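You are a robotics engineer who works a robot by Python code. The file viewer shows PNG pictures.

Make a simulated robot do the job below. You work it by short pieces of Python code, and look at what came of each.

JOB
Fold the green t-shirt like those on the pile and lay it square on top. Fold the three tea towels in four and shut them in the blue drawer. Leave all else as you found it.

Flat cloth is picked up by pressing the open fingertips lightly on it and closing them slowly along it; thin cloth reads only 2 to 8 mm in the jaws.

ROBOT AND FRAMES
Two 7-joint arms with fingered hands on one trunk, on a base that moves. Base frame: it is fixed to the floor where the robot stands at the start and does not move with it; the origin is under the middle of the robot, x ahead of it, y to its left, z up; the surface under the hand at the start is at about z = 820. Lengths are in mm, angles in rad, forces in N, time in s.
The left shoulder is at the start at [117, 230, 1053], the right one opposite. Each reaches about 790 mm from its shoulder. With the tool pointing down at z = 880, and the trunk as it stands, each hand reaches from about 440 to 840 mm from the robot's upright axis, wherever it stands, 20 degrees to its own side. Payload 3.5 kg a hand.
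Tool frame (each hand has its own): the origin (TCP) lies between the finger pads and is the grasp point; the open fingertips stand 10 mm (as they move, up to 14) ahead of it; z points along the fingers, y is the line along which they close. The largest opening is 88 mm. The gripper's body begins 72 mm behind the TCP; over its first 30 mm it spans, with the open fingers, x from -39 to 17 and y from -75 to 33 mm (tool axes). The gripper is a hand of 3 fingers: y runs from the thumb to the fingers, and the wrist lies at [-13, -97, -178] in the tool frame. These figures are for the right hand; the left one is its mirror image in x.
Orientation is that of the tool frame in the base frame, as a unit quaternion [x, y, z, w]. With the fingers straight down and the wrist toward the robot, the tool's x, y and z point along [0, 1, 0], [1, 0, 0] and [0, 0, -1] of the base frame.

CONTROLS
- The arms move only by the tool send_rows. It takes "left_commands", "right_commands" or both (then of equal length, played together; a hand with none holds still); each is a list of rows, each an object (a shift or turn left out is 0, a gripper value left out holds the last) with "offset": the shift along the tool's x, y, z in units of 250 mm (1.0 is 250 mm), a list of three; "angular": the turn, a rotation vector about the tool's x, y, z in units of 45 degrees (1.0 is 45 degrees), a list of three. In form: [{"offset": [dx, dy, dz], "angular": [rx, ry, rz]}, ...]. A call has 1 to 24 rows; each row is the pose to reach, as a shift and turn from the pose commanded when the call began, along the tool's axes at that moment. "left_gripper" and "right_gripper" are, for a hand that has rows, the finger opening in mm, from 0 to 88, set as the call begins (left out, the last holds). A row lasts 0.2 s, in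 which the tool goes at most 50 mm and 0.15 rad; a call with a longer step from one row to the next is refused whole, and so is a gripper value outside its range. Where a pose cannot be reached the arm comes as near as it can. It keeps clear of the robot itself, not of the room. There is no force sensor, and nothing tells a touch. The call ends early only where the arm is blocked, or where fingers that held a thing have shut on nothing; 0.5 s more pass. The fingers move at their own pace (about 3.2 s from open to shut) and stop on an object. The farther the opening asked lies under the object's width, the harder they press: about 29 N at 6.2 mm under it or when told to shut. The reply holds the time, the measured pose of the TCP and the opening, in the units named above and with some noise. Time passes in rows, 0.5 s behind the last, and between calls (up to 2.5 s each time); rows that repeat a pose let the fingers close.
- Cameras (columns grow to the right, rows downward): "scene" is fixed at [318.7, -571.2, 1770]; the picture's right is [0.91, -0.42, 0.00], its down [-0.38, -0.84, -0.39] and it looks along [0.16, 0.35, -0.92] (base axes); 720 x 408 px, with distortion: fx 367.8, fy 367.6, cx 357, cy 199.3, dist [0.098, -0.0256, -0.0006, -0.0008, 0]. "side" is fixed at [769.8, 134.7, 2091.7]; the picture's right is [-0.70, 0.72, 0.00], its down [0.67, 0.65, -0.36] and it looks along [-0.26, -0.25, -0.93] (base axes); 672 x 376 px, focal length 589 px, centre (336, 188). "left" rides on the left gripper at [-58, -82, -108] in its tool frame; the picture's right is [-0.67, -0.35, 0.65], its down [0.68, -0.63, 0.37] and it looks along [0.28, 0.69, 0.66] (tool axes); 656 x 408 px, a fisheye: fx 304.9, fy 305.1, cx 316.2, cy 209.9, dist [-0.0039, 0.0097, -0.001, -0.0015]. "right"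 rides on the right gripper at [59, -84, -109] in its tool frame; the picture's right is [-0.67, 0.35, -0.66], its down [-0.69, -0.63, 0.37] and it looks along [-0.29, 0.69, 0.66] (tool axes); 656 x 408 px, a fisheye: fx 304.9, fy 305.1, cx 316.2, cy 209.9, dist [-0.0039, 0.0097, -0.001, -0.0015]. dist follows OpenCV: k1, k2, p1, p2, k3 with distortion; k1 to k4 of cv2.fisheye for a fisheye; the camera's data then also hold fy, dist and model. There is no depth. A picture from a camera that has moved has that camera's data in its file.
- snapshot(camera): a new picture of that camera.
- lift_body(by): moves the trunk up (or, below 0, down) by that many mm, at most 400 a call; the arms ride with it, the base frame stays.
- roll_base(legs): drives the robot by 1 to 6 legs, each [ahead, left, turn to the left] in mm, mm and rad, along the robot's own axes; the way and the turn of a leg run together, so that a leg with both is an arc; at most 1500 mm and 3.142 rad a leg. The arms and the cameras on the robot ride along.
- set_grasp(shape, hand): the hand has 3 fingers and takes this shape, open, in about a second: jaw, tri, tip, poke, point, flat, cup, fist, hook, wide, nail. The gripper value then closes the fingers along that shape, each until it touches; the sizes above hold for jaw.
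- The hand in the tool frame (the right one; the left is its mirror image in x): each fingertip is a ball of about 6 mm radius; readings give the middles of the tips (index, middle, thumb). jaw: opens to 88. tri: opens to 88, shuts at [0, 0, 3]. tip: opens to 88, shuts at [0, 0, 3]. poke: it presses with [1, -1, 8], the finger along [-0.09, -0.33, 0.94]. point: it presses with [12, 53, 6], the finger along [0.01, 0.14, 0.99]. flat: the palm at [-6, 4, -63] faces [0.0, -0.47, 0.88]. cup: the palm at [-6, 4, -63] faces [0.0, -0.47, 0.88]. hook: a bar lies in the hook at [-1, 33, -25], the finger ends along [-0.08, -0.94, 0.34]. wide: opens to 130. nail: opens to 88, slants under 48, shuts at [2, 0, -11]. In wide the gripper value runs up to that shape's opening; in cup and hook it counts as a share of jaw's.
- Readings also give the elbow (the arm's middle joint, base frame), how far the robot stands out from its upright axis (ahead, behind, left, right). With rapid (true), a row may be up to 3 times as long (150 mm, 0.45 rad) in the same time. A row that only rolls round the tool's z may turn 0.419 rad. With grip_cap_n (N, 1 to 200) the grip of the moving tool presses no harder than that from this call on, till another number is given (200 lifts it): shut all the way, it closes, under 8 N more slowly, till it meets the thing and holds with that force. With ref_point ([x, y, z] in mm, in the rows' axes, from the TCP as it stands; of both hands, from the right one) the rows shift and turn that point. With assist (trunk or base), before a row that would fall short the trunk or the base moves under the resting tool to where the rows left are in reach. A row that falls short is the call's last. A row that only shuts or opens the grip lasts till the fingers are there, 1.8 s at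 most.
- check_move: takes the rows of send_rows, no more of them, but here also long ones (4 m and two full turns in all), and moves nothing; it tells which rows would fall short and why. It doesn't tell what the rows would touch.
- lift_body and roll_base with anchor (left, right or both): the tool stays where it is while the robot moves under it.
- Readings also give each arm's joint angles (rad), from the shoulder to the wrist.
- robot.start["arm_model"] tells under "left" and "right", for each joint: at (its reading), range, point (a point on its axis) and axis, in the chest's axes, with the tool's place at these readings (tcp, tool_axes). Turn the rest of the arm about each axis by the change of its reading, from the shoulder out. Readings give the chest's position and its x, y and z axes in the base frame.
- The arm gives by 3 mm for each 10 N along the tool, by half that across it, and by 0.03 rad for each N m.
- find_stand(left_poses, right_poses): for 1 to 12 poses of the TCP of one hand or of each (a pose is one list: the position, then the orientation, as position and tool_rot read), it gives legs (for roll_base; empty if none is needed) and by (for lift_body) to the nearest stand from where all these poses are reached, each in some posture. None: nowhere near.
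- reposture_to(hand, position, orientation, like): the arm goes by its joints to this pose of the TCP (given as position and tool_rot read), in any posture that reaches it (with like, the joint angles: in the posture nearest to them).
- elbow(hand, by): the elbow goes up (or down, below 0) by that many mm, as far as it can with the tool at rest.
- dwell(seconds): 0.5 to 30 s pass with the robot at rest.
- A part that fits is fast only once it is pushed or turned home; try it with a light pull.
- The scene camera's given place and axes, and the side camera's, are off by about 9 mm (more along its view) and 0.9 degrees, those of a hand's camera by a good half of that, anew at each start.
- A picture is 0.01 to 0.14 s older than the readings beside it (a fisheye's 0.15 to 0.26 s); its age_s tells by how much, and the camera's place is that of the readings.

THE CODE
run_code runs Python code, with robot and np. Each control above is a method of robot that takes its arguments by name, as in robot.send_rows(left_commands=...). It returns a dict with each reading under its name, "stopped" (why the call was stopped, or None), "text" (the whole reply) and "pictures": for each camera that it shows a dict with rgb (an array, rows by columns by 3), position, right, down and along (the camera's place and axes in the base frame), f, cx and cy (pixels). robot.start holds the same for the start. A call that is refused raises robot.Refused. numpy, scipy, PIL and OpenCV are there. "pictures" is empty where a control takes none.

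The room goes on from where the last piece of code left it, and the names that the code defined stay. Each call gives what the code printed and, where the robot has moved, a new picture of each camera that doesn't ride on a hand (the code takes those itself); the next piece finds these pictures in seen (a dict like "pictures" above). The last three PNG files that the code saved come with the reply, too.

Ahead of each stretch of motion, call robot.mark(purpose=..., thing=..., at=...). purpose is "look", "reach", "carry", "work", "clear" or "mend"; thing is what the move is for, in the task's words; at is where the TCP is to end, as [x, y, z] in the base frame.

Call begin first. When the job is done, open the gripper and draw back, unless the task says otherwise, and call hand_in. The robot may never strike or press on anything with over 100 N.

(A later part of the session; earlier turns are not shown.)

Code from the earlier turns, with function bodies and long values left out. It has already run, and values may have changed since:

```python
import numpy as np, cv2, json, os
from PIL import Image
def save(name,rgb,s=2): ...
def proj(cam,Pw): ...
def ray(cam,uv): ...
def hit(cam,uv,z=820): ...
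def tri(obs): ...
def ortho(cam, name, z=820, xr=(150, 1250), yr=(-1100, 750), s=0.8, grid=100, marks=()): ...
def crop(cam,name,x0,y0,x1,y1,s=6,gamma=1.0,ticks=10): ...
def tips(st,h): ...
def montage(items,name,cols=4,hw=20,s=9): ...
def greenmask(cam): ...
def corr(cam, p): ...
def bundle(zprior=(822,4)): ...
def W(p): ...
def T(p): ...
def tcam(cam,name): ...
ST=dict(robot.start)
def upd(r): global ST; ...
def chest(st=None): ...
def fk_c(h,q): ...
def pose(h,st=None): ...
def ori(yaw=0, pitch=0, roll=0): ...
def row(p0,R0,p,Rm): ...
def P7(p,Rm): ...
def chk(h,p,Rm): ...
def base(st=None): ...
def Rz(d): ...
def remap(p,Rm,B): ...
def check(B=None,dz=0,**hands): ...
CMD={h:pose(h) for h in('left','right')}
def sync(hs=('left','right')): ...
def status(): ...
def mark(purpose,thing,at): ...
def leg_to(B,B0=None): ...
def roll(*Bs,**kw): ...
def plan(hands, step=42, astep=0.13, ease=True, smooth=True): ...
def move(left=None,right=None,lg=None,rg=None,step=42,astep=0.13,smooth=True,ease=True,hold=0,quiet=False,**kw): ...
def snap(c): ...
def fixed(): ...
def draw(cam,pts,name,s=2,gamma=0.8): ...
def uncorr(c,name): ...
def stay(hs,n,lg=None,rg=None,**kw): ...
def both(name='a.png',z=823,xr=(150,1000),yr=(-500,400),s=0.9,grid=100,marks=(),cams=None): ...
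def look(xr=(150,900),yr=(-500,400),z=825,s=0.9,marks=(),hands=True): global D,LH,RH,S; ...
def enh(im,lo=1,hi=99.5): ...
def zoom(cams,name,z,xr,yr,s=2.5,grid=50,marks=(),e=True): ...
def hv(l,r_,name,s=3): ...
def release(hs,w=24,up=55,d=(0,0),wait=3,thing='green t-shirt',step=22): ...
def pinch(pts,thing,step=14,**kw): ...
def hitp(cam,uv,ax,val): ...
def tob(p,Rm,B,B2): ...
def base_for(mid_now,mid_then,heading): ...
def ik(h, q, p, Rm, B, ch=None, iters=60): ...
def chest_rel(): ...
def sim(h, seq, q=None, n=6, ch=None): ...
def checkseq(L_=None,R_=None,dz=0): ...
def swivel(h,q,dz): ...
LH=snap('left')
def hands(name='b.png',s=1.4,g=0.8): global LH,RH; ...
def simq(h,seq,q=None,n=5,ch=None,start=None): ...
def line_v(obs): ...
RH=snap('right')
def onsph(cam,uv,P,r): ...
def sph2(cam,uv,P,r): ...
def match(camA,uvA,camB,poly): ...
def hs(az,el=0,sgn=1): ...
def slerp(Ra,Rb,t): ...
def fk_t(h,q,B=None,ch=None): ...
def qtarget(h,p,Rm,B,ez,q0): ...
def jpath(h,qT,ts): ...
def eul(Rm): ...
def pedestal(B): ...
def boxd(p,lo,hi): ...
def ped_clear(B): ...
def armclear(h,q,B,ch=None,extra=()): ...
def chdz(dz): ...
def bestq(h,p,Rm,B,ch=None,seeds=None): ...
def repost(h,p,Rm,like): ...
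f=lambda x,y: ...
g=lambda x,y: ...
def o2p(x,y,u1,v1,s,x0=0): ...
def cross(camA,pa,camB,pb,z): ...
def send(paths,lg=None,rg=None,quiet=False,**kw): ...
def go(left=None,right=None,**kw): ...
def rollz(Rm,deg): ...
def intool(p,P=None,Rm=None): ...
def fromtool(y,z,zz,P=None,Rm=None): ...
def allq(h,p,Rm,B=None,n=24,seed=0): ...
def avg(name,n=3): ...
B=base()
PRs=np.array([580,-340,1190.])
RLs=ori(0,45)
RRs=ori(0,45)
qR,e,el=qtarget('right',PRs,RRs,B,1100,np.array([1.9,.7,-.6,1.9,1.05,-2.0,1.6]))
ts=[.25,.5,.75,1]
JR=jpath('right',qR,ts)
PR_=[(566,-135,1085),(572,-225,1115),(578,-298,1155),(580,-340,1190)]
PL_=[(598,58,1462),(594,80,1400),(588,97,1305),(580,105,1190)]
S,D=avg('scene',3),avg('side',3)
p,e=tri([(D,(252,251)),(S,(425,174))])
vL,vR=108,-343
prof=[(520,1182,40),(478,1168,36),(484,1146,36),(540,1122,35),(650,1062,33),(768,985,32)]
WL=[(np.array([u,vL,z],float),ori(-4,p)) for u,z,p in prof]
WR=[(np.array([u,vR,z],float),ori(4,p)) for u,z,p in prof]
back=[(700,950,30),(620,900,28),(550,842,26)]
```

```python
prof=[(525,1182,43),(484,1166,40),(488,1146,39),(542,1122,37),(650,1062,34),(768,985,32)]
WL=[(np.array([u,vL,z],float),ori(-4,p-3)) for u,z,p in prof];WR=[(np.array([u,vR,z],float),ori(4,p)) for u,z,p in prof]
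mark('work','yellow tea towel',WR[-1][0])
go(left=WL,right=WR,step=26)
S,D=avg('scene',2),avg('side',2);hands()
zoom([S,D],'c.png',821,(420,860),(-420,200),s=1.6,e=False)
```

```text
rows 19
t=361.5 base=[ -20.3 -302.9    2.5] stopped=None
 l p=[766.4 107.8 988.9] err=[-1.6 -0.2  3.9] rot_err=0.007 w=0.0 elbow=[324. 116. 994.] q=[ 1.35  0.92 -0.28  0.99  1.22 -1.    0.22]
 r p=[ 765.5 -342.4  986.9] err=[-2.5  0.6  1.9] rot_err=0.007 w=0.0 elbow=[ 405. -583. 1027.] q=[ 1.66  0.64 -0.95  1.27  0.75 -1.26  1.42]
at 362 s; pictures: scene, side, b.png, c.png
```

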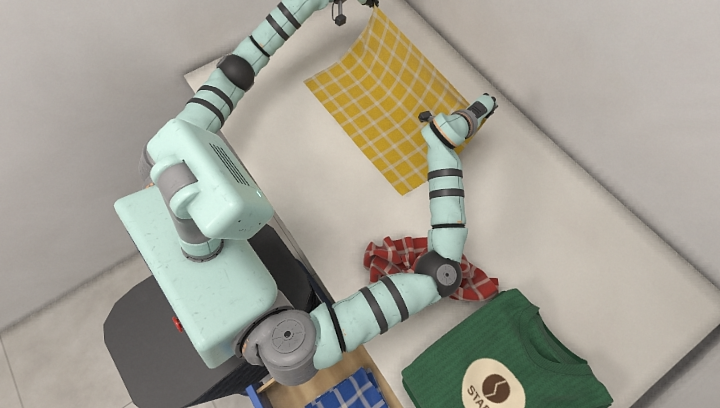

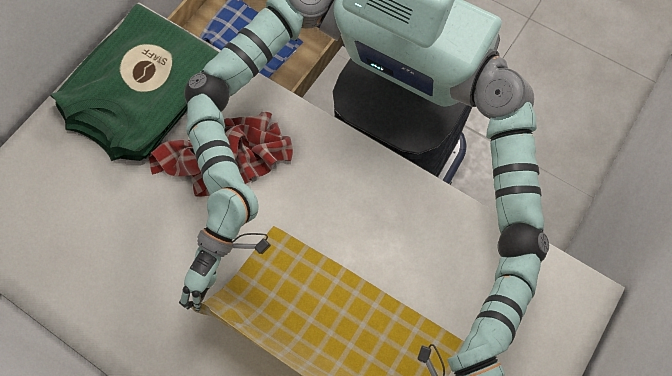

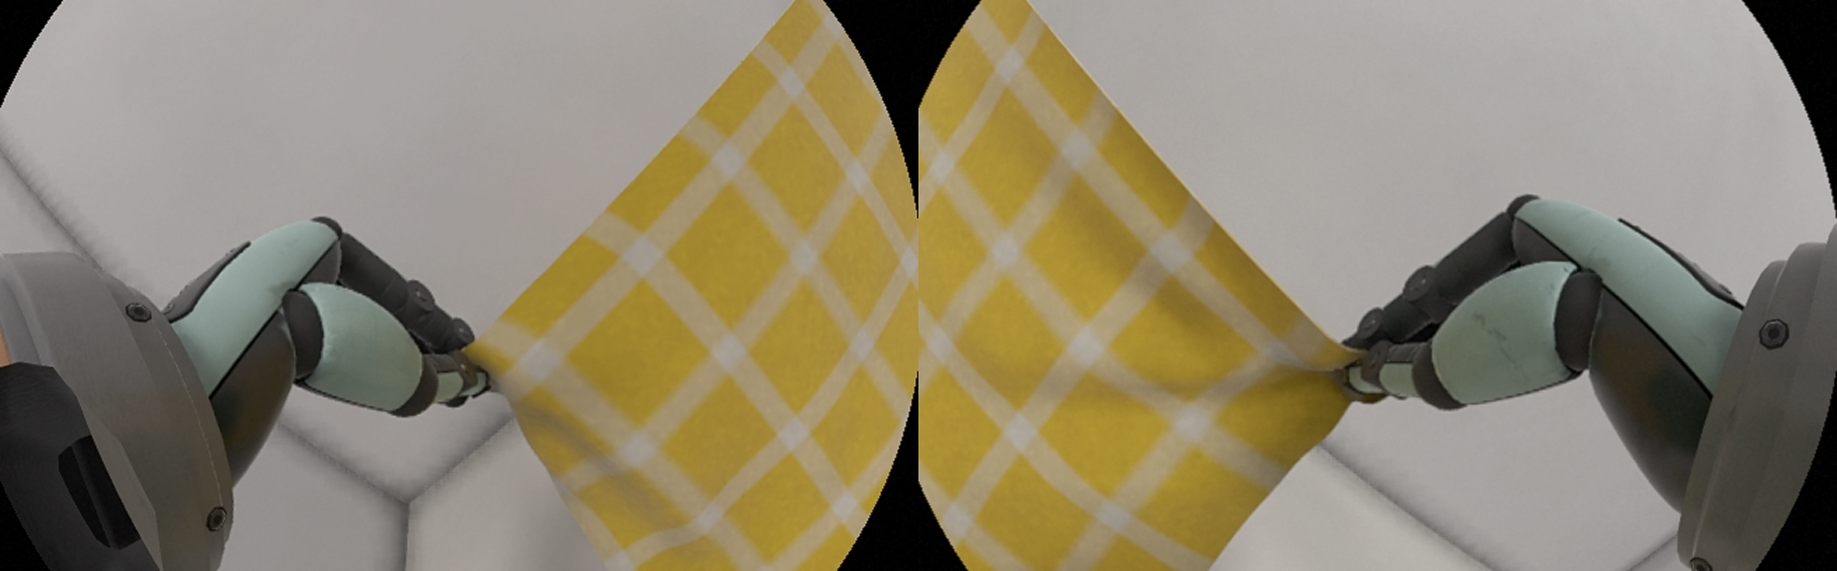

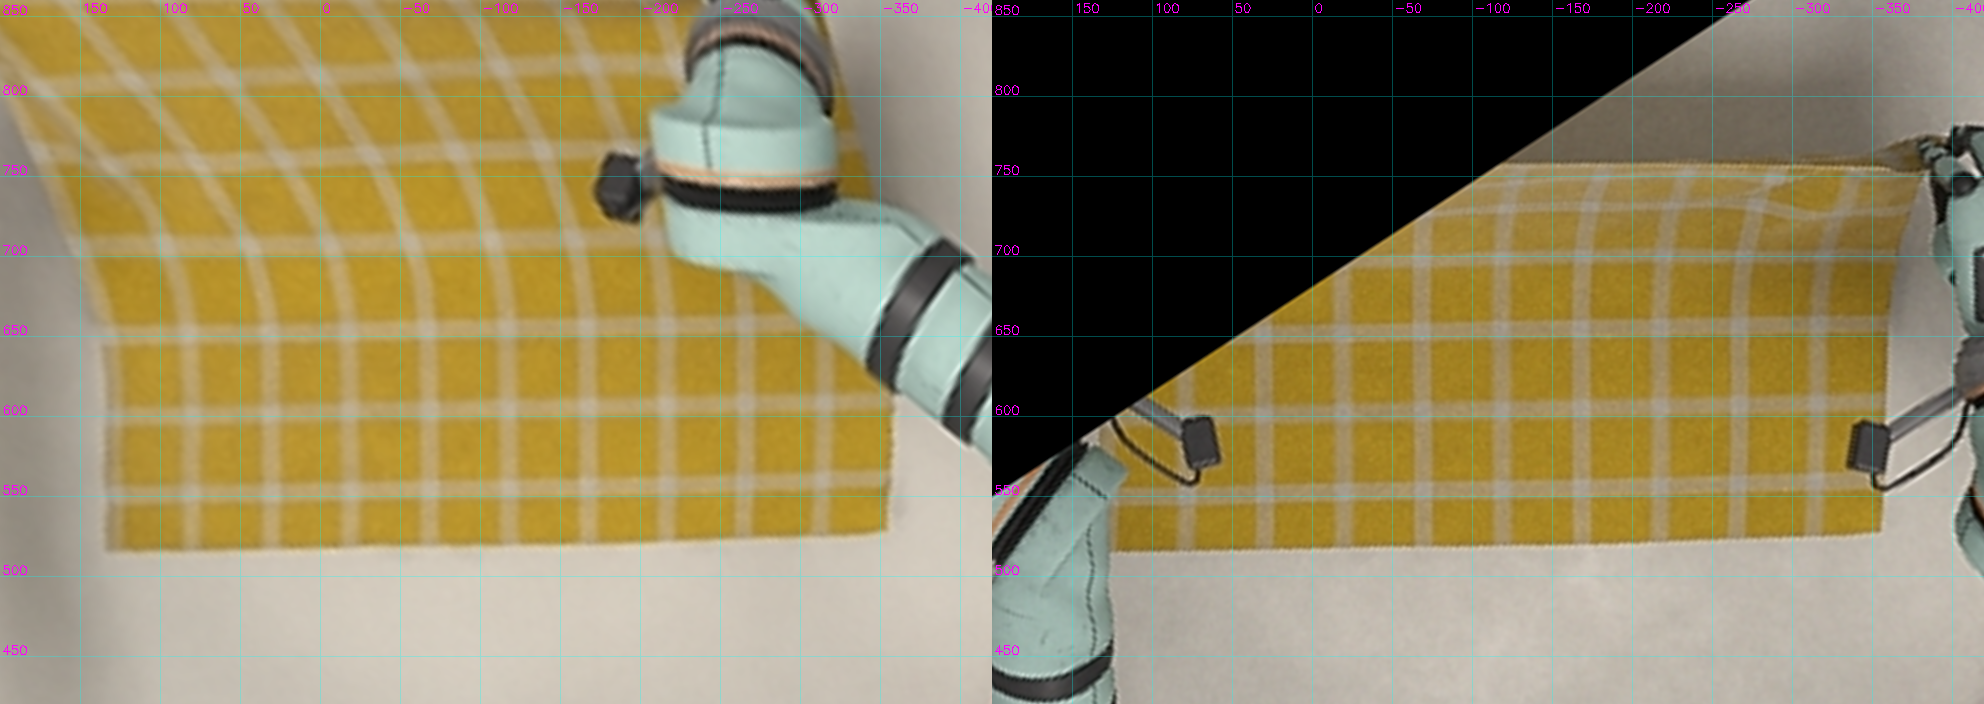

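```python
fb=[(715,968,30),(660,945,28),(605,905,26),(566,862,25),(546,840,25)]
def fbW(du,v0,v1,yaw):
    return [(np.array([u+du*(i+1)/len(fb),v0+(v1-v0)*(i+1)/len(fb),z],float),ori(yaw,p)) for i,(u,z,p) in enumerate(fb)]
WL=fbW(-6,108,110,-2);WR=fbW(6,-343,-340,4)
sim('left',[(B,p,R_) for p,R_ in WL],n=2)
for dz in (0,60,90):
    q0=swivel('right',ST['right_joint angles'],dz) if dz else None
    r=simq('right',[(B,p,R_) for p,R_ in WR],q=q0);print(dz,r['E'],r['M'],r['q'].round(2),fk_t('right',r['q'])[2][3].round(), r['Q'][0].round(2))
```

```text
l [714. 108. 968.] e=0 elbow [275. 160. 958.] v 141..160 zmin 958 wrist [ 536.  128. 1074.] [ 1.09  1.03 -0.23  1.37  1.15 -1.03  0.49]
l [658. 109. 945.] e=0 elbow [226. 191. 947.] v 177..191 zmin 947 wrist [ 484.  128. 1057.] [ 0.87  1.14 -0.15  1.63  1.16 -1.07  0.64]
l [601. 109. 905.] e=0 elbow [171. 212. 936.] v 203..212 zmin 936 wrist [ 432.  129. 1023.] [ 0.6   1.21 -0.05  1.84  1.13 -1.04  0.74]
l [561. 110. 862.] e=0 elbow [128. 218. 920.] v 216..218 zmin 920 wrist [394. 129. 983.] [ 0.38  1.19  0.04  1.96  1.04 -0.97  0.77]
l [540. 110. 840.] e=0 elbow [104. 217. 909.] v 217..217 zmin 909 wrist [372. 129. 961.] [ 0.26  1.16  0.08  2.01  0.98 -0.93  0.77]
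0 0.28876484424538734 0.3912075478663022 [ 1.22  0.73 -1.02  2.12  0.76 -1.95  2.01] [ 358. -646.  918.] [ 1.63  0.66 -0.95  1.32  0.76 -1.29  1.43]
60 0.2894762902212275 0.3826354752592831 [ 1.61  0.86 -1.46  2.13  0.87 -1.83  2.34] [ 388. -644. 1023.] [ 1.86  0.76 -1.36  1.33  0.88 -1.15  1.65]
90 0.2965928987174777 0.38258831318274344 [ 1.8   0.86 -1.67  2.13  0.9  -1.75  2.47] [ 393. -630. 1069.] [ 1.98  0.77 -1.57  1.33  0.93 -1.06  1.75]
at 362 s; pictures: none, as the robot has not moved
```

```python
mark('work','yellow tea towel',WR[-1][0])
upd(robot.elbow(hand='right',by=55))
go(left=WL,right=WR,step=26)
S,D=avg('scene',2),avg('side',2);hands()
zoom([S,D],'c.png',823,(440,780),(-420,200),s=1.6,e=False)
```

```text
rows 12
t=365.6 base=[ -20.3 -302.9    2.5] stopped=None
 l p=[539.2 110.4 842.3] err=[-0.8  0.4  2.3] rot_err=0.009 w=0.0 elbow=[104. 212. 904.] q=[ 0.28  1.13  0.09  2.01  0.98 -0.95  0.75]
 r p=[ 549.2 -338.4  840.9] err=[-2.8  1.6  0.9] rot_err=0.005 w=0.0 elbow=[ 386. -645. 1021.] q=[ 1.6   0.85 -1.45  2.13  0.87 -1.84  2.34]
at 366 s; pictures: scene, side, b.png, c.png
```

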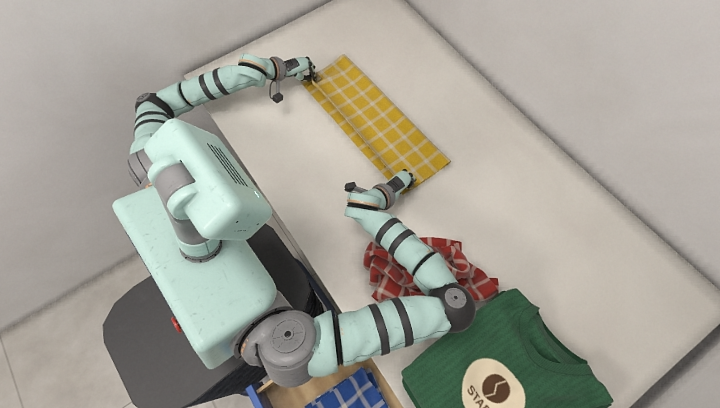

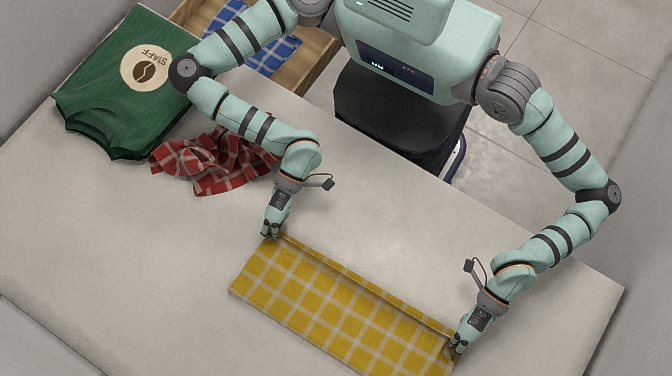

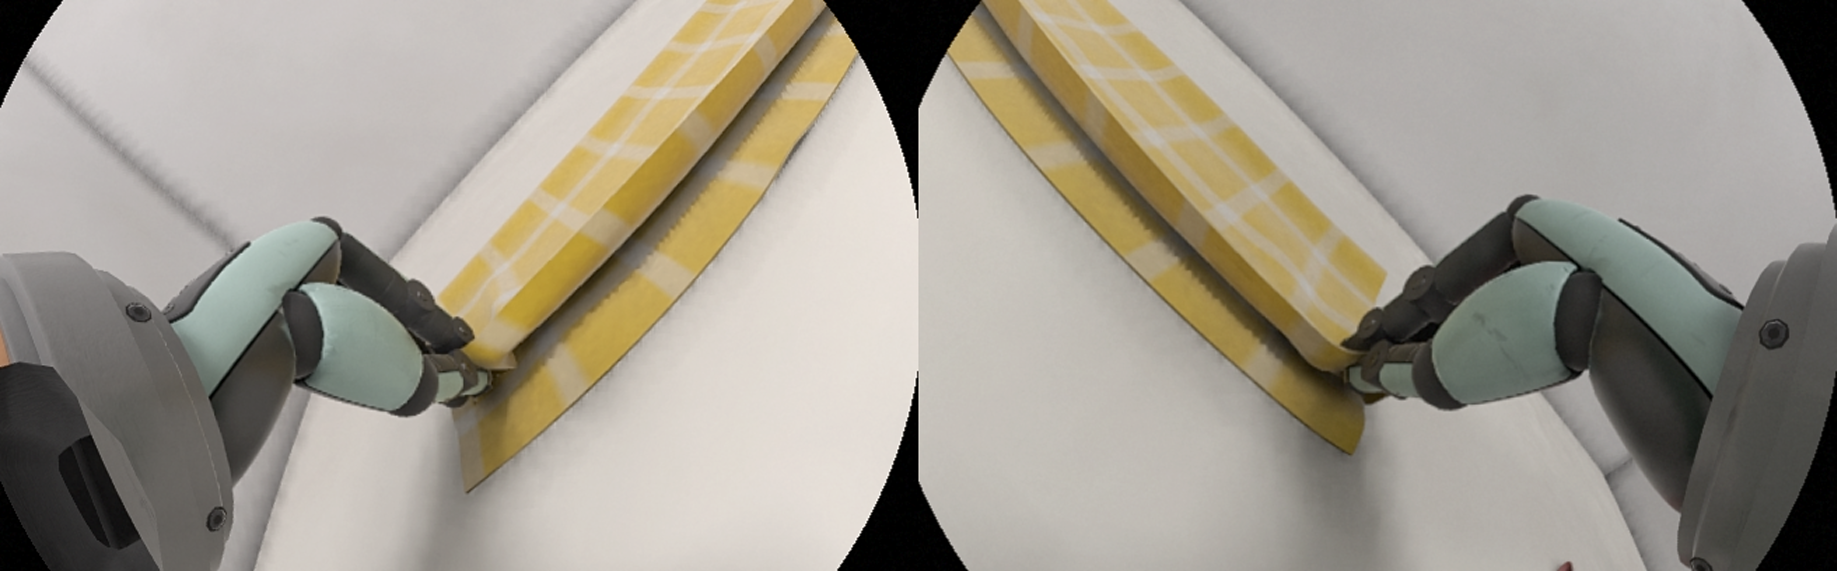

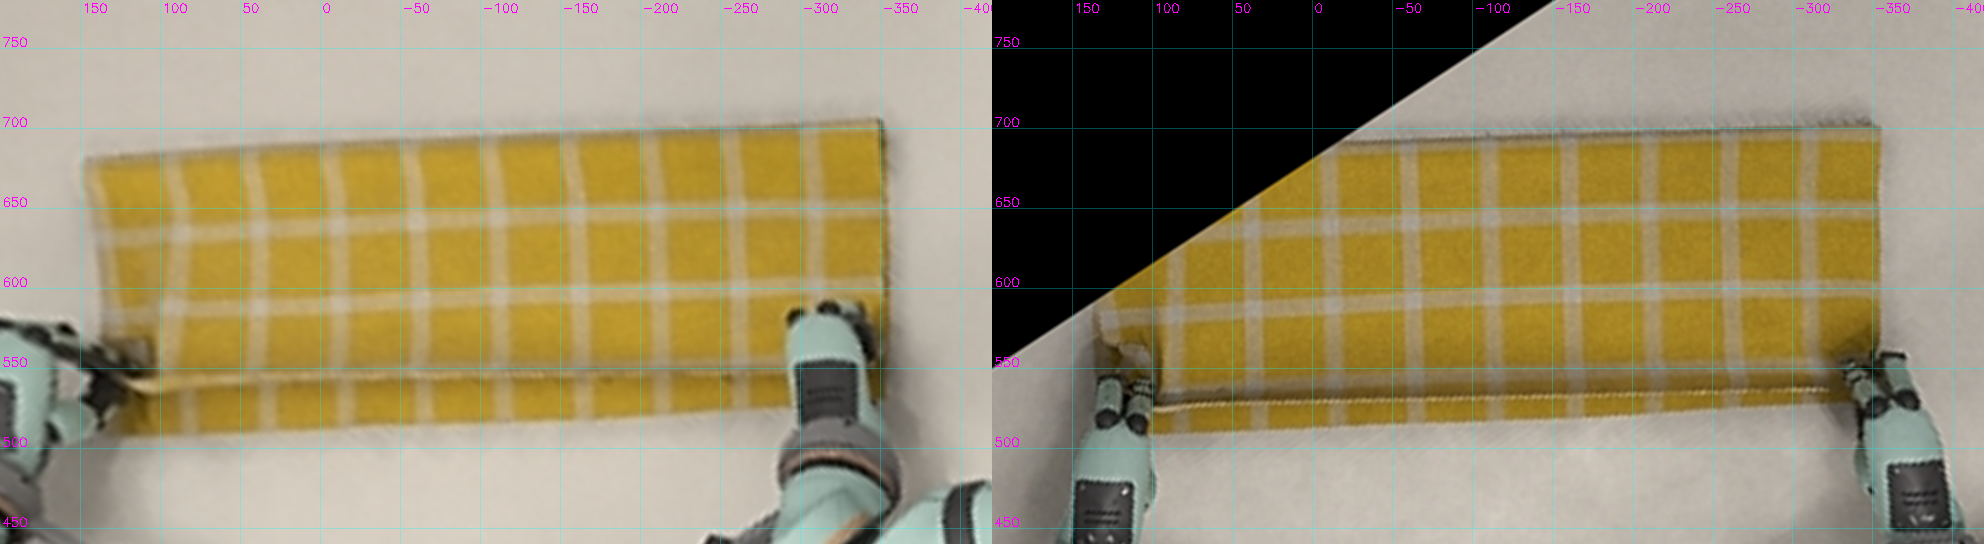

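```python
S,D=avg('scene',4),avg('side',4)
a=crop(D,None,425,320,485,376,s=12,gamma=0.8);b=crop(S,None,295,50,345,106,s=12,gamma=0.8);c=crop(LH,None,280,200,392,312,s=6,gamma=0.9)
Image.fromarray(np.hstack([a,b,c])).save('c.png')
for cam,uv in ((LH,(334,352)),(RH,(310,325))):print(hit(cam,uv,821).round())
```

```text
[510. 136. 821.]
[ 532. -355.  821.]
at 366 s; pictures: c.png
```

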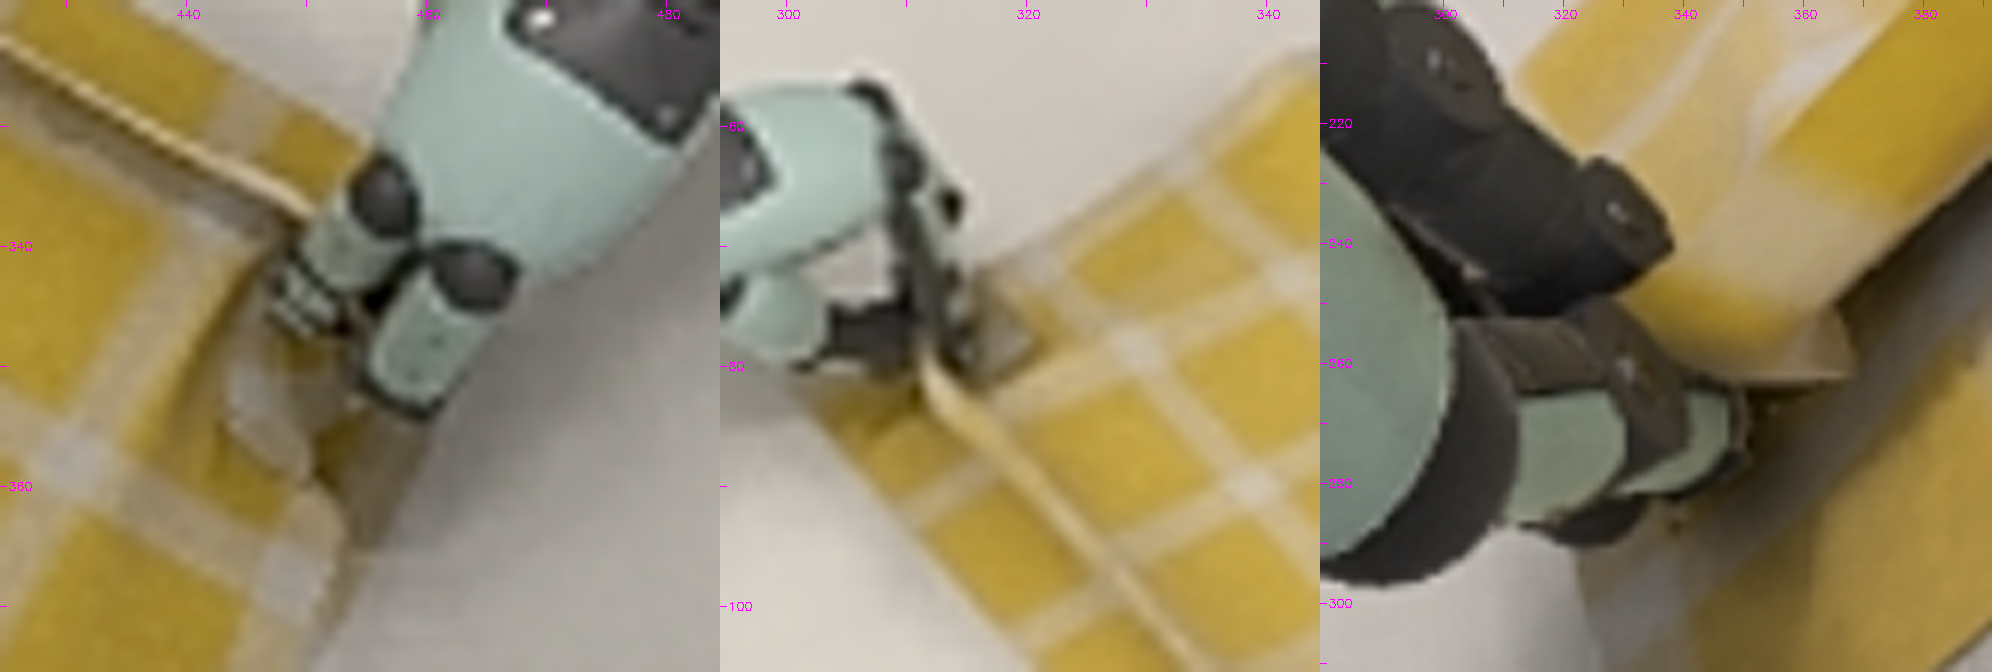

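```python
pl,Rl=CMD['left'];pr,Rr=CMD['right']
mark('clear','yellow tea towel',pl+[-35,25,60])
dl=[(0,0,0),(0,1,0),(-3,4,0),(-9,10,1),(-19,18,5),(-30,24,16),(-36,24,36),(-36,18,58)]
dr=[(0,0,0),(0,0,0),(-3,0,0),(-9,-1,1),(-19,-2,5),(-30,-2,16),(-36,0,36),(-36,6,58)]
send({'left':[(pl+d,Rl) for d in np.array(dl,float)],'right':[(pr+d,Rr) for d in np.array(dr,float)]},lg=30,rg=30)
S,D=avg('scene',3),avg('side',3);hands()
zoom([S,D],'c.png',823,(440,780),(-420,200),s=1.6,e=False)
```

```text
rows 8
t=368.6 base=[ -20.3 -302.9    2.5] stopped=None
 l p=[502.2 127.9 900.1] err=[-1.8 -0.1  2.1] rot_err=0.009 w=29.8 elbow=[ 71. 233. 956.] q=[ 0.09  1.3   0.34  2.11  1.18 -0.97  0.78]
 r p=[ 513.6 -332.9  899. ] err=[-2.4  1.1  1. ] rot_err=0.004 w=31.3 elbow=[ 389. -641. 1050.] q=[ 1.7   0.87 -1.35  2.28  1.14 -2.07  2.44]
at 369 s; pictures: scene, side, b.png, c.png
```

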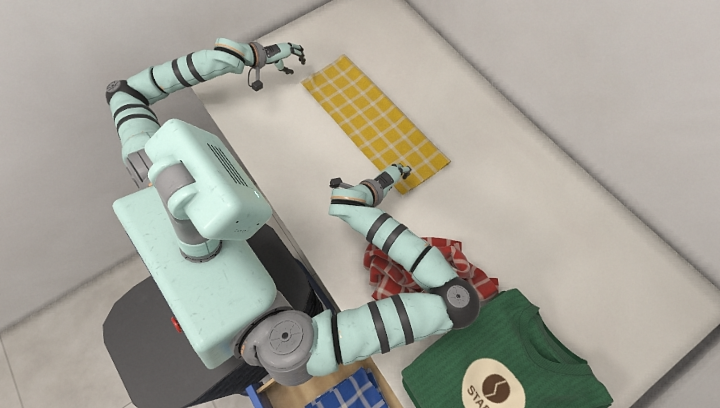

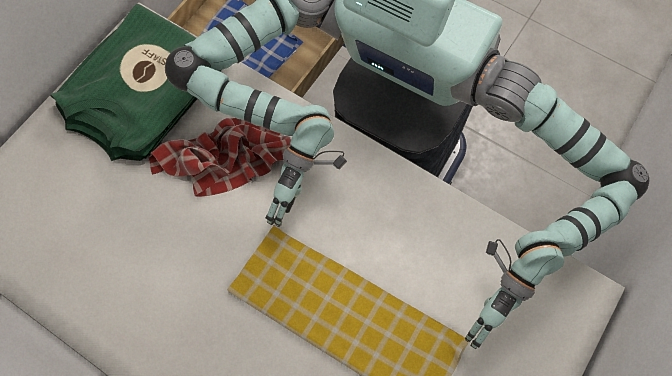

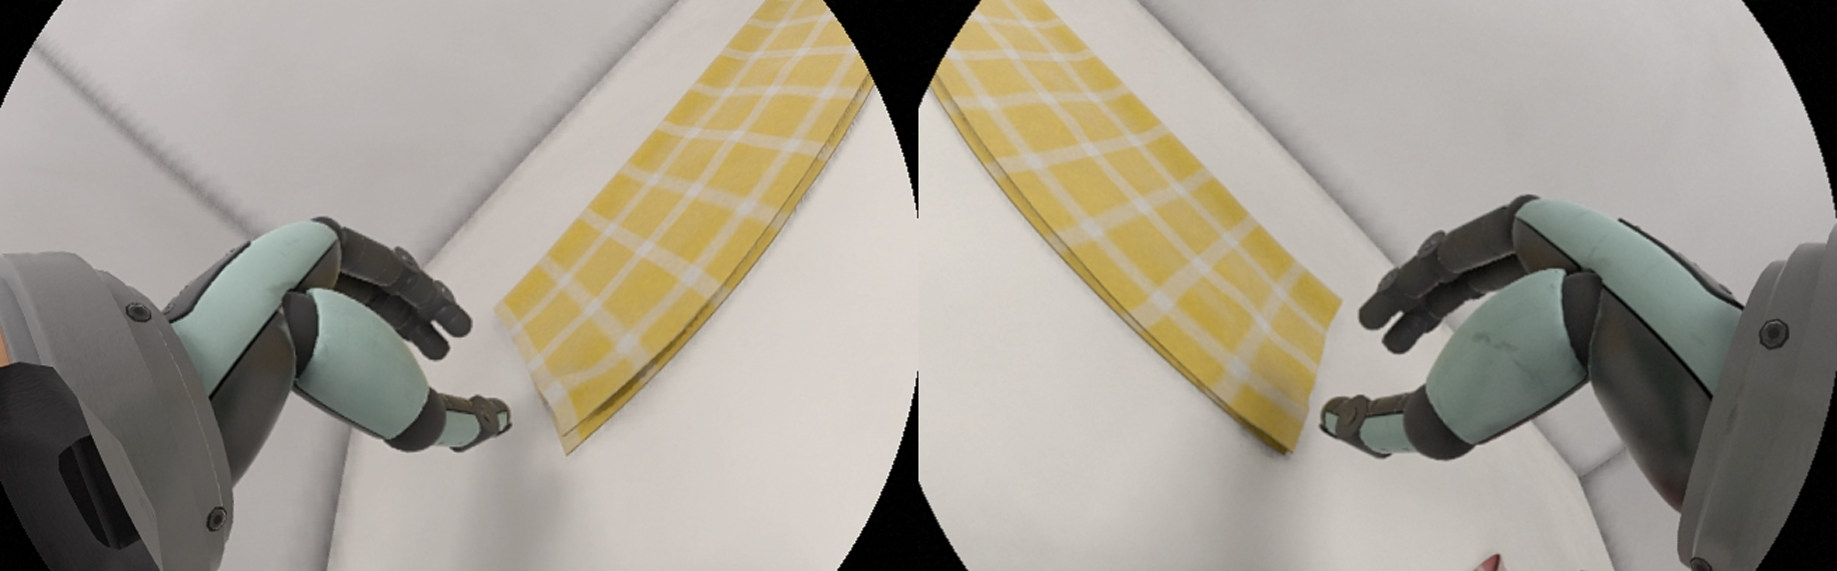

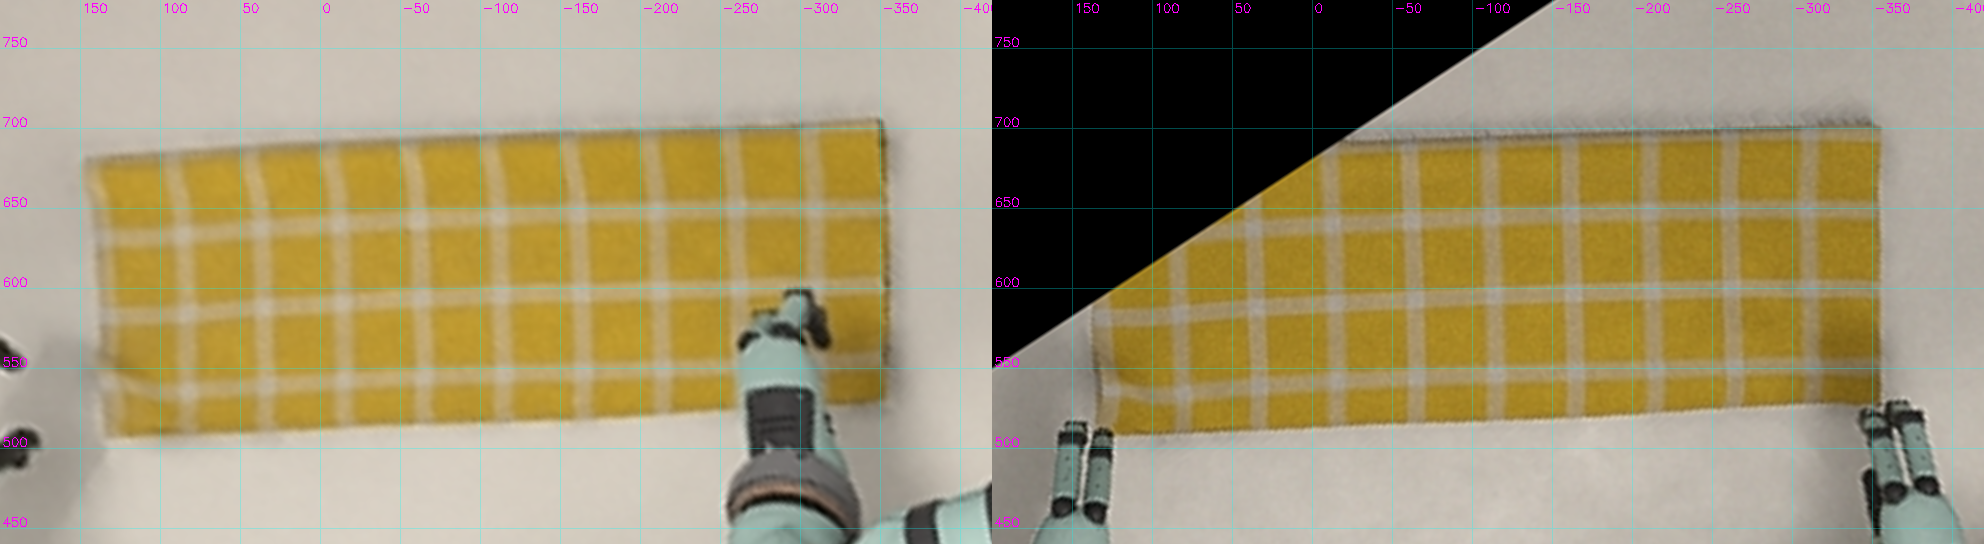

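```python
zoom([S,D],'c.png',823,(490,720),(-200,-20),s=4,grid=10,e=False)
print([hit(c,uv,z).round().tolist() for c,uv,z in ((LH,(405,325),821),(LH,(401,311),824),(LH,(354,220),828),(RH,(268,324),821),(RH,(302,214),828))])
PLp=np.array([670,-107,828.8]);PRp=np.array([537,-109.5,828.8])
for yl,yr in ((-88,88),(-82,82),(-74,74)):
    for h,p,y in (('left',PLp,yl),('right',PRp,yr)):
        r=simq(h,[(B,p+[0,0,55],ori(y,0)),(B,p,ori(y,0))]);print(h,y,'E %.0f M %.2f'%(r['E'],r['M']),r['q'].round(2),fk_t(h,r['q'])[2][3].round(),round(r['zmin']),round(r['vmax']))
    print(check(left=[(PLp+[0,0,55],ori(yl,0)),(PLp,ori(yl,0))],right=[(PRp+[0,0,55],ori(yr,0)),(PRp,ori(yr,0))]))
```

```text
[[514.0, 138.0, 821.0], [525.0, 135.0, 824.0], [684.0, 143.0, 828.0], [544.0, -362.0, 821.0], [727.0, -358.0, 828.0]]
left -88 E 7 M 0.07 [ 1.63  0.49 -0.49  0.3   2.06 -1.91 -0.89] [ 385.  -23. 1017.] 975 238
right 88 E 0 M 0.34 [ 1.77  0.26 -1.26  0.99  2.07 -1.12 -0.19] [ 399. -458. 1021.] 1021 -458
left hand would fall short: row 1, 2 (row 1: the arm is stretched; short by 4.0 mm and 0.017 rad; the last pose is in reach with the trunk moved by -100.0 mm
left -82 E 0 M 0.37 [ 1.61  0.54 -0.68  0.4   2.19 -1.79 -0.81] [ 382.   -8. 1011.] 975 238
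right 82 E 0 M 0.34 [ 1.77  0.28 -1.27  1.07  1.95 -1.07 -0.02] [ 401. -465. 1022.] 1022 -465
every row is in reach
left -74 E 0 M 0.53 [ 1.51  0.63 -0.67  0.68  2.11 -1.67 -0.61] [370.  26. 990.] 976 237
right 74 E 0 M 0.34 [ 1.77  0.3  -1.28  1.15  1.8  -1.04  0.22] [ 402. -471. 1023.] 1023 -471
every row is in reach
at 369 s; pictures: scene, side, c.png
```

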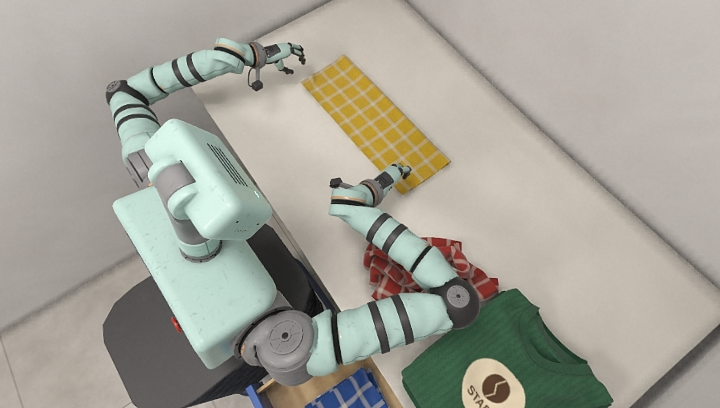

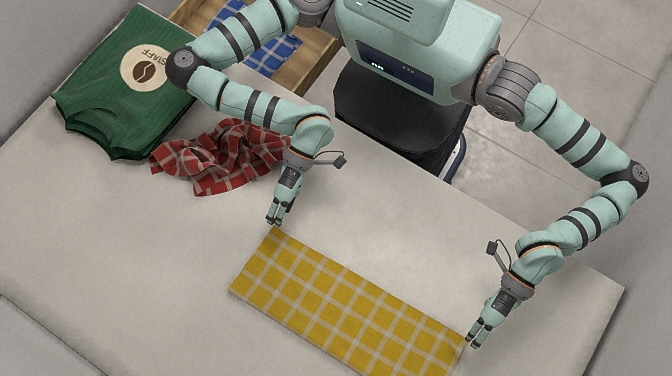

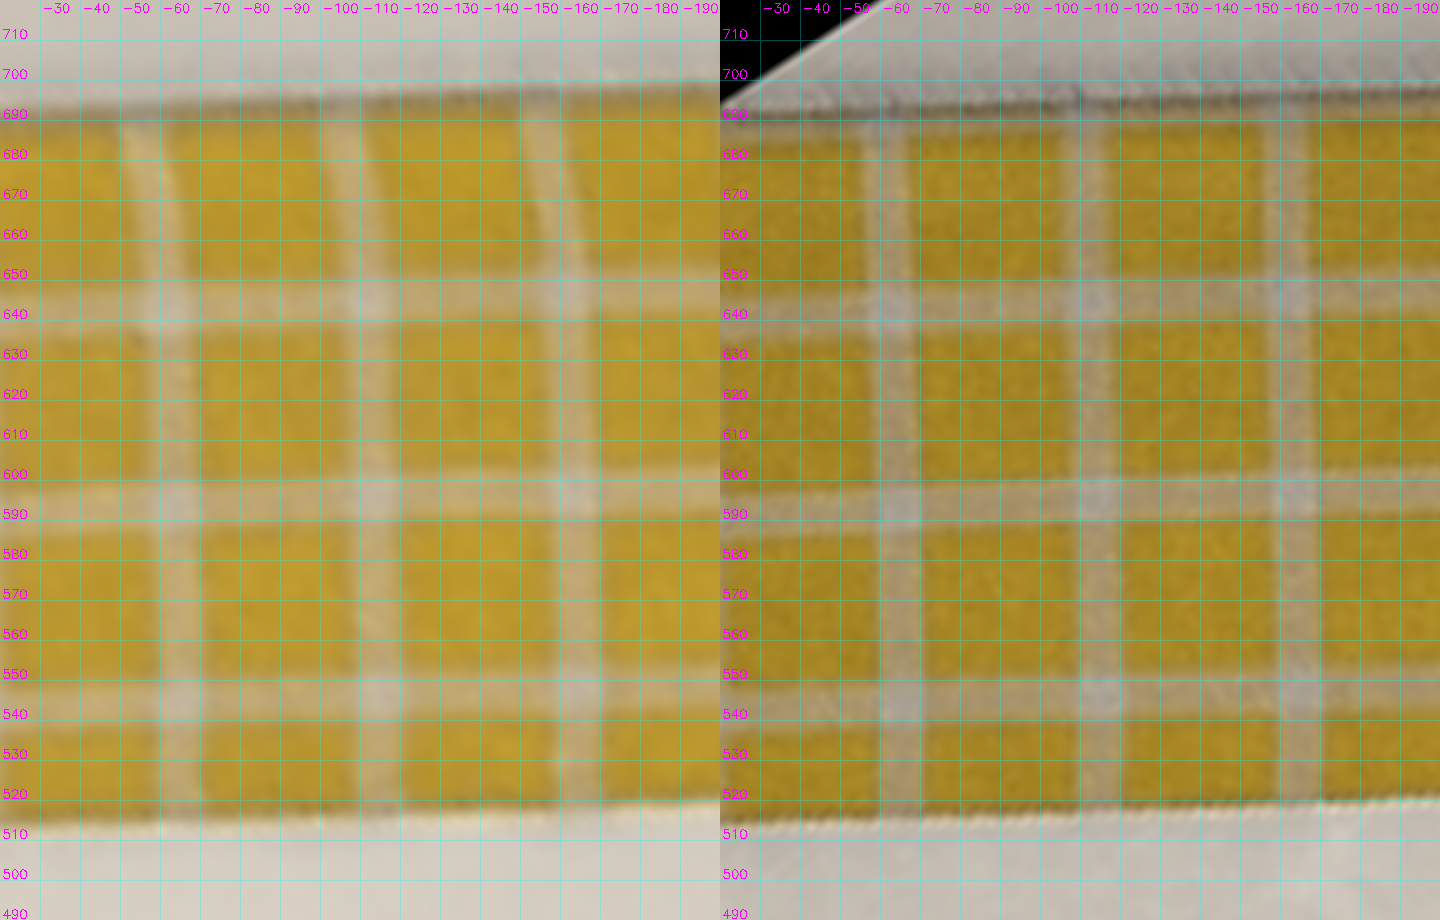

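```python
PLp=np.array([671,-106,828.8]);PRp=np.array([539,-109,828.8]);RLp=ori(-80,0);RRp=ori(86,0)
mark('reach','yellow tea towel',PRp)
go(left=[((610,-30,898),slerp(CMD['left'][1],RLp,.65)),(PLp+[0,0,28],RLp)],right=[((530,-175,898),slerp(CMD['right'][1],RRp,.65)),(PRp+[0,0,28],RRp)],lg=56,rg=58,astep=0.14)
S,D=avg('scene',2),avg('side',2);hands()
for h in ('left','right'):
    tp=np.array([T(p) for p in tips(ST,h)]);print(h,tp.round(1).tolist())
zoom([LH,RH,D],'c.png',824,(490,720),(-190,-30),s=3.5,grid=10,e=False,marks=[PLp[:2],PRp[:2]])
```

```text
rows 12
t=371.4 base=[ -20.3 -302.9    2.5] stopped=None
 l p=[ 672.2 -105.6  859.1] err=[1.2 0.4 2.3] rot_err=0.007 w=53.9 elbow=[ 377.   12. 1010.] q=[ 1.58  0.61 -0.61  0.6   2.15 -1.82 -0.64]
 r p=[ 537.9 -107.   858.8] err=[-1.1  2.   2. ] rot_err=0.006 w=57.3 elbow=[ 400. -458. 1031.] q=[ 1.8   0.26 -1.19  1.02  2.01 -1.18 -0.08]
left [[672.9, -139.3, 855.9], [686.9, -137.7, 855.9], [666.7, -72.0, 857.4]]
right [[535.1, -71.9, 856.0], [549.0, -72.9, 855.6], [535.1, -143.0, 855.9]]
at 371 s; pictures: scene, side, b.png, c.png
```

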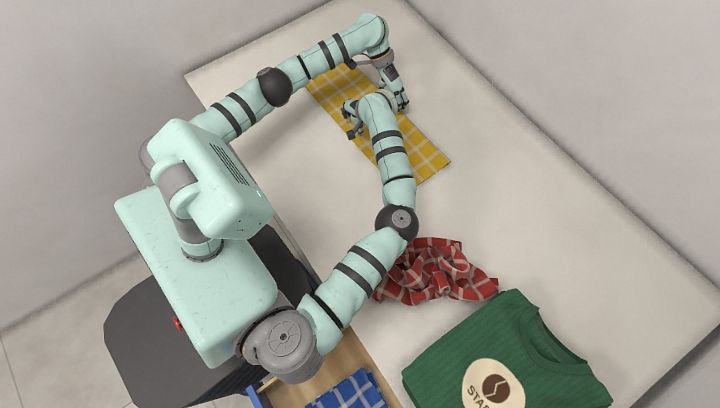

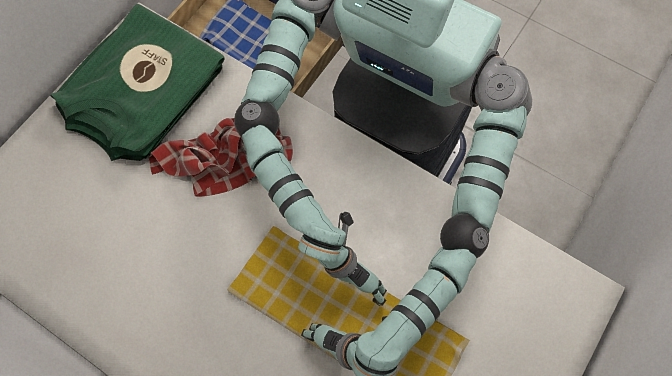

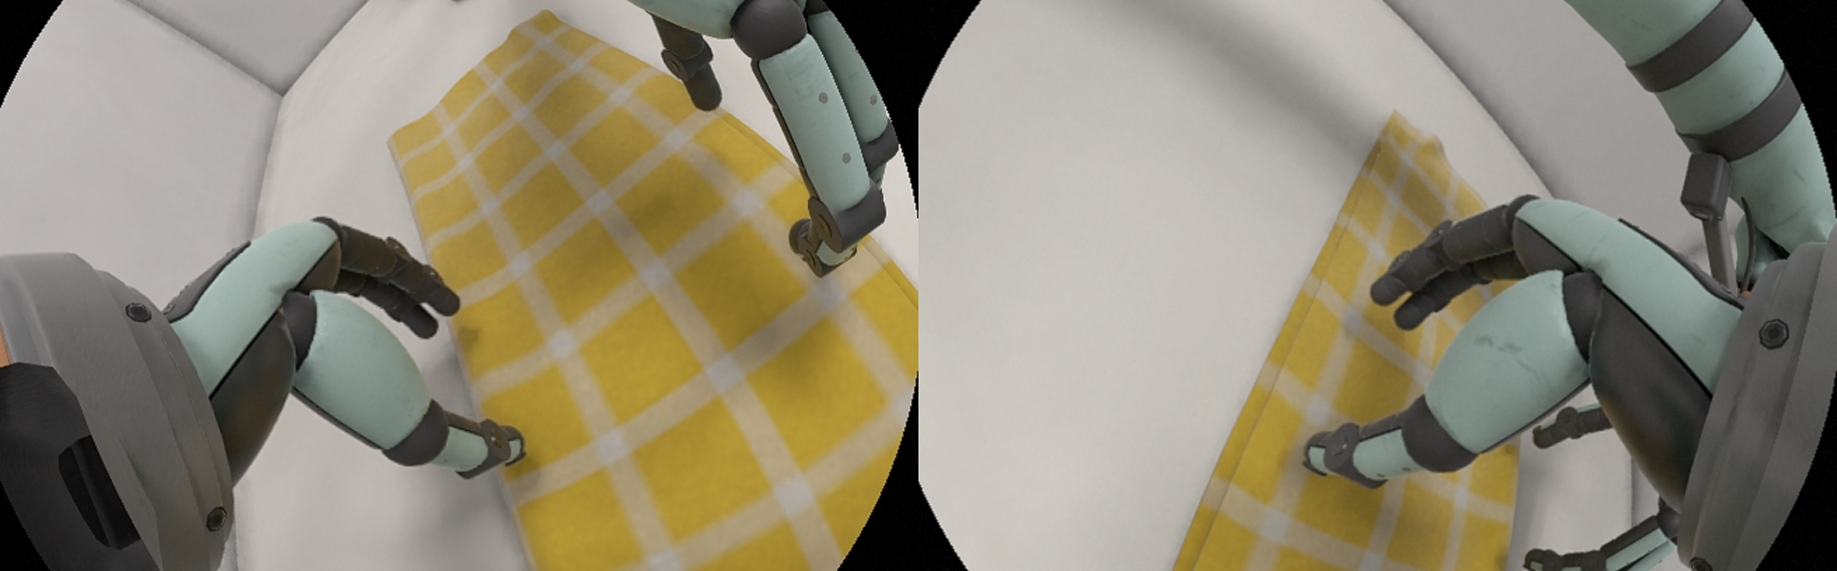

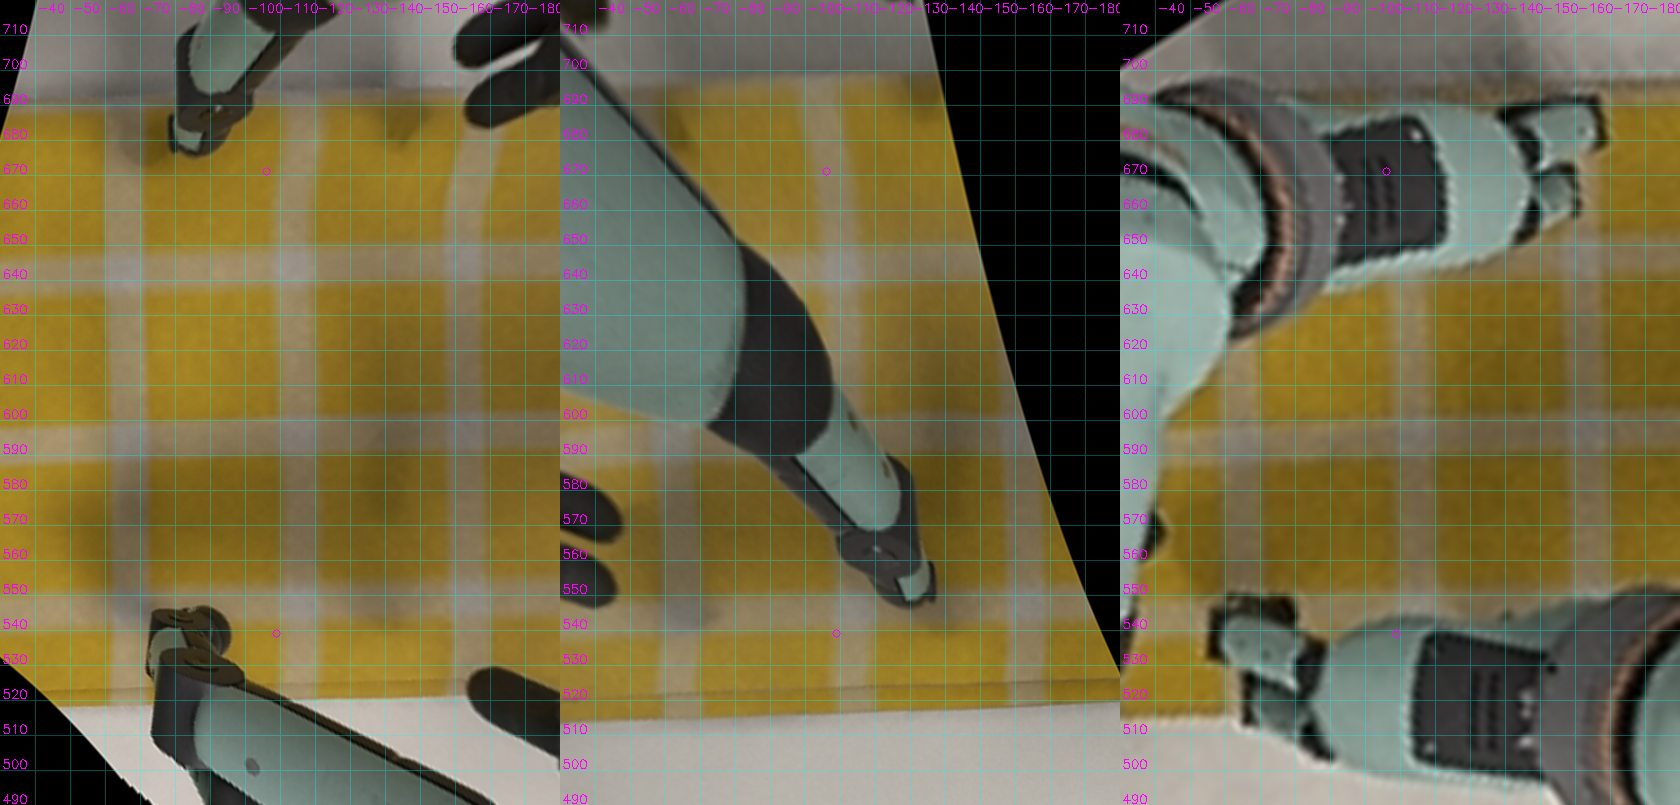

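```python
PLp=np.array([669,-107.5,828.3]);PRp=np.array([539.5,-110.5,828.3])
pinch({'left':PLp,'right':PRp},'yellow tea towel')
status();print(ST['left_fingertips'],ST['right_fingertips'])
hands('a.png')
mark('carry','yellow tea towel',PRp+[-6,0,55])
go(left=[(PLp+[-7,0,55],None)],right=[(PRp+[-6,0,55],None)],step=20)
S,D=avg('scene',2),avg('side',2);hands()
```

```text
rows 1
t=376.1 base=[ -20.3 -302.9    2.5] stopped=None
 l p=[ 669.6 -107.5  832.5] err=[0.6 0.  4.2] rot_err=0.007 w=0.0 elbow=[374.  13. 994.] q=[ 1.53  0.59 -0.61  0.62  2.11 -1.77 -0.68]
 r p=[ 538.1 -109.   832.1] err=[-1.4  1.5  3.8] rot_err=0.008 w=0.0 elbow=[ 398. -459. 1014.] q=[ 1.75  0.24 -1.2   1.02  1.96 -1.14 -0.1 ]
t=376.1 base=[ -20.3 -302.9    2.5] stopped=None
 l p=[ 669.6 -107.5  832.5] err=[0.6 0.  4.2] rot_err=0.007 w=0.0 elbow=[374.  13. 994.] q=[ 1.53  0.59 -0.61  0.62  2.11 -1.77 -0.68]
 r p=[ 538.1 -109.   832.1] err=[-1.4  1.5  3.8] rot_err=0.008 w=0.0 elbow=[ 398. -459. 1014.] q=[ 1.75  0.24 -1.2   1.02  1.96 -1.14 -0.1 ]
[[-5.2, 1.8, 2.7], [8.6, 3.3, 3.0], [-0.8, -9.8, 3.3]] [[5.7, 2.6, 3.4], [-10.4, 1.6, 3.7], [-0.7, -11.1, 4.0]]
rows 4
t=378.0 base=[ -20.3 -302.9    2.5] stopped=None
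 l p=[ 661.8 -106.6  885.3] err=[-0.2  0.9  2. ] rot_err=0.007 w=0.0 elbow=[ 372.   29. 1012.] q=[ 1.56  0.66 -0.6   0.75  2.18 -1.86 -0.51]
 r p=[ 531.9 -109.1  885. ] err=[-1.6  1.4  1.7] rot_err=0.008 w=0.0 elbow=[ 402. -465. 1048.] q=[ 1.84  0.29 -1.19  1.08  2.04 -1.2  -0.02]
at 378 s; pictures: scene, side, a.png, b.png
```

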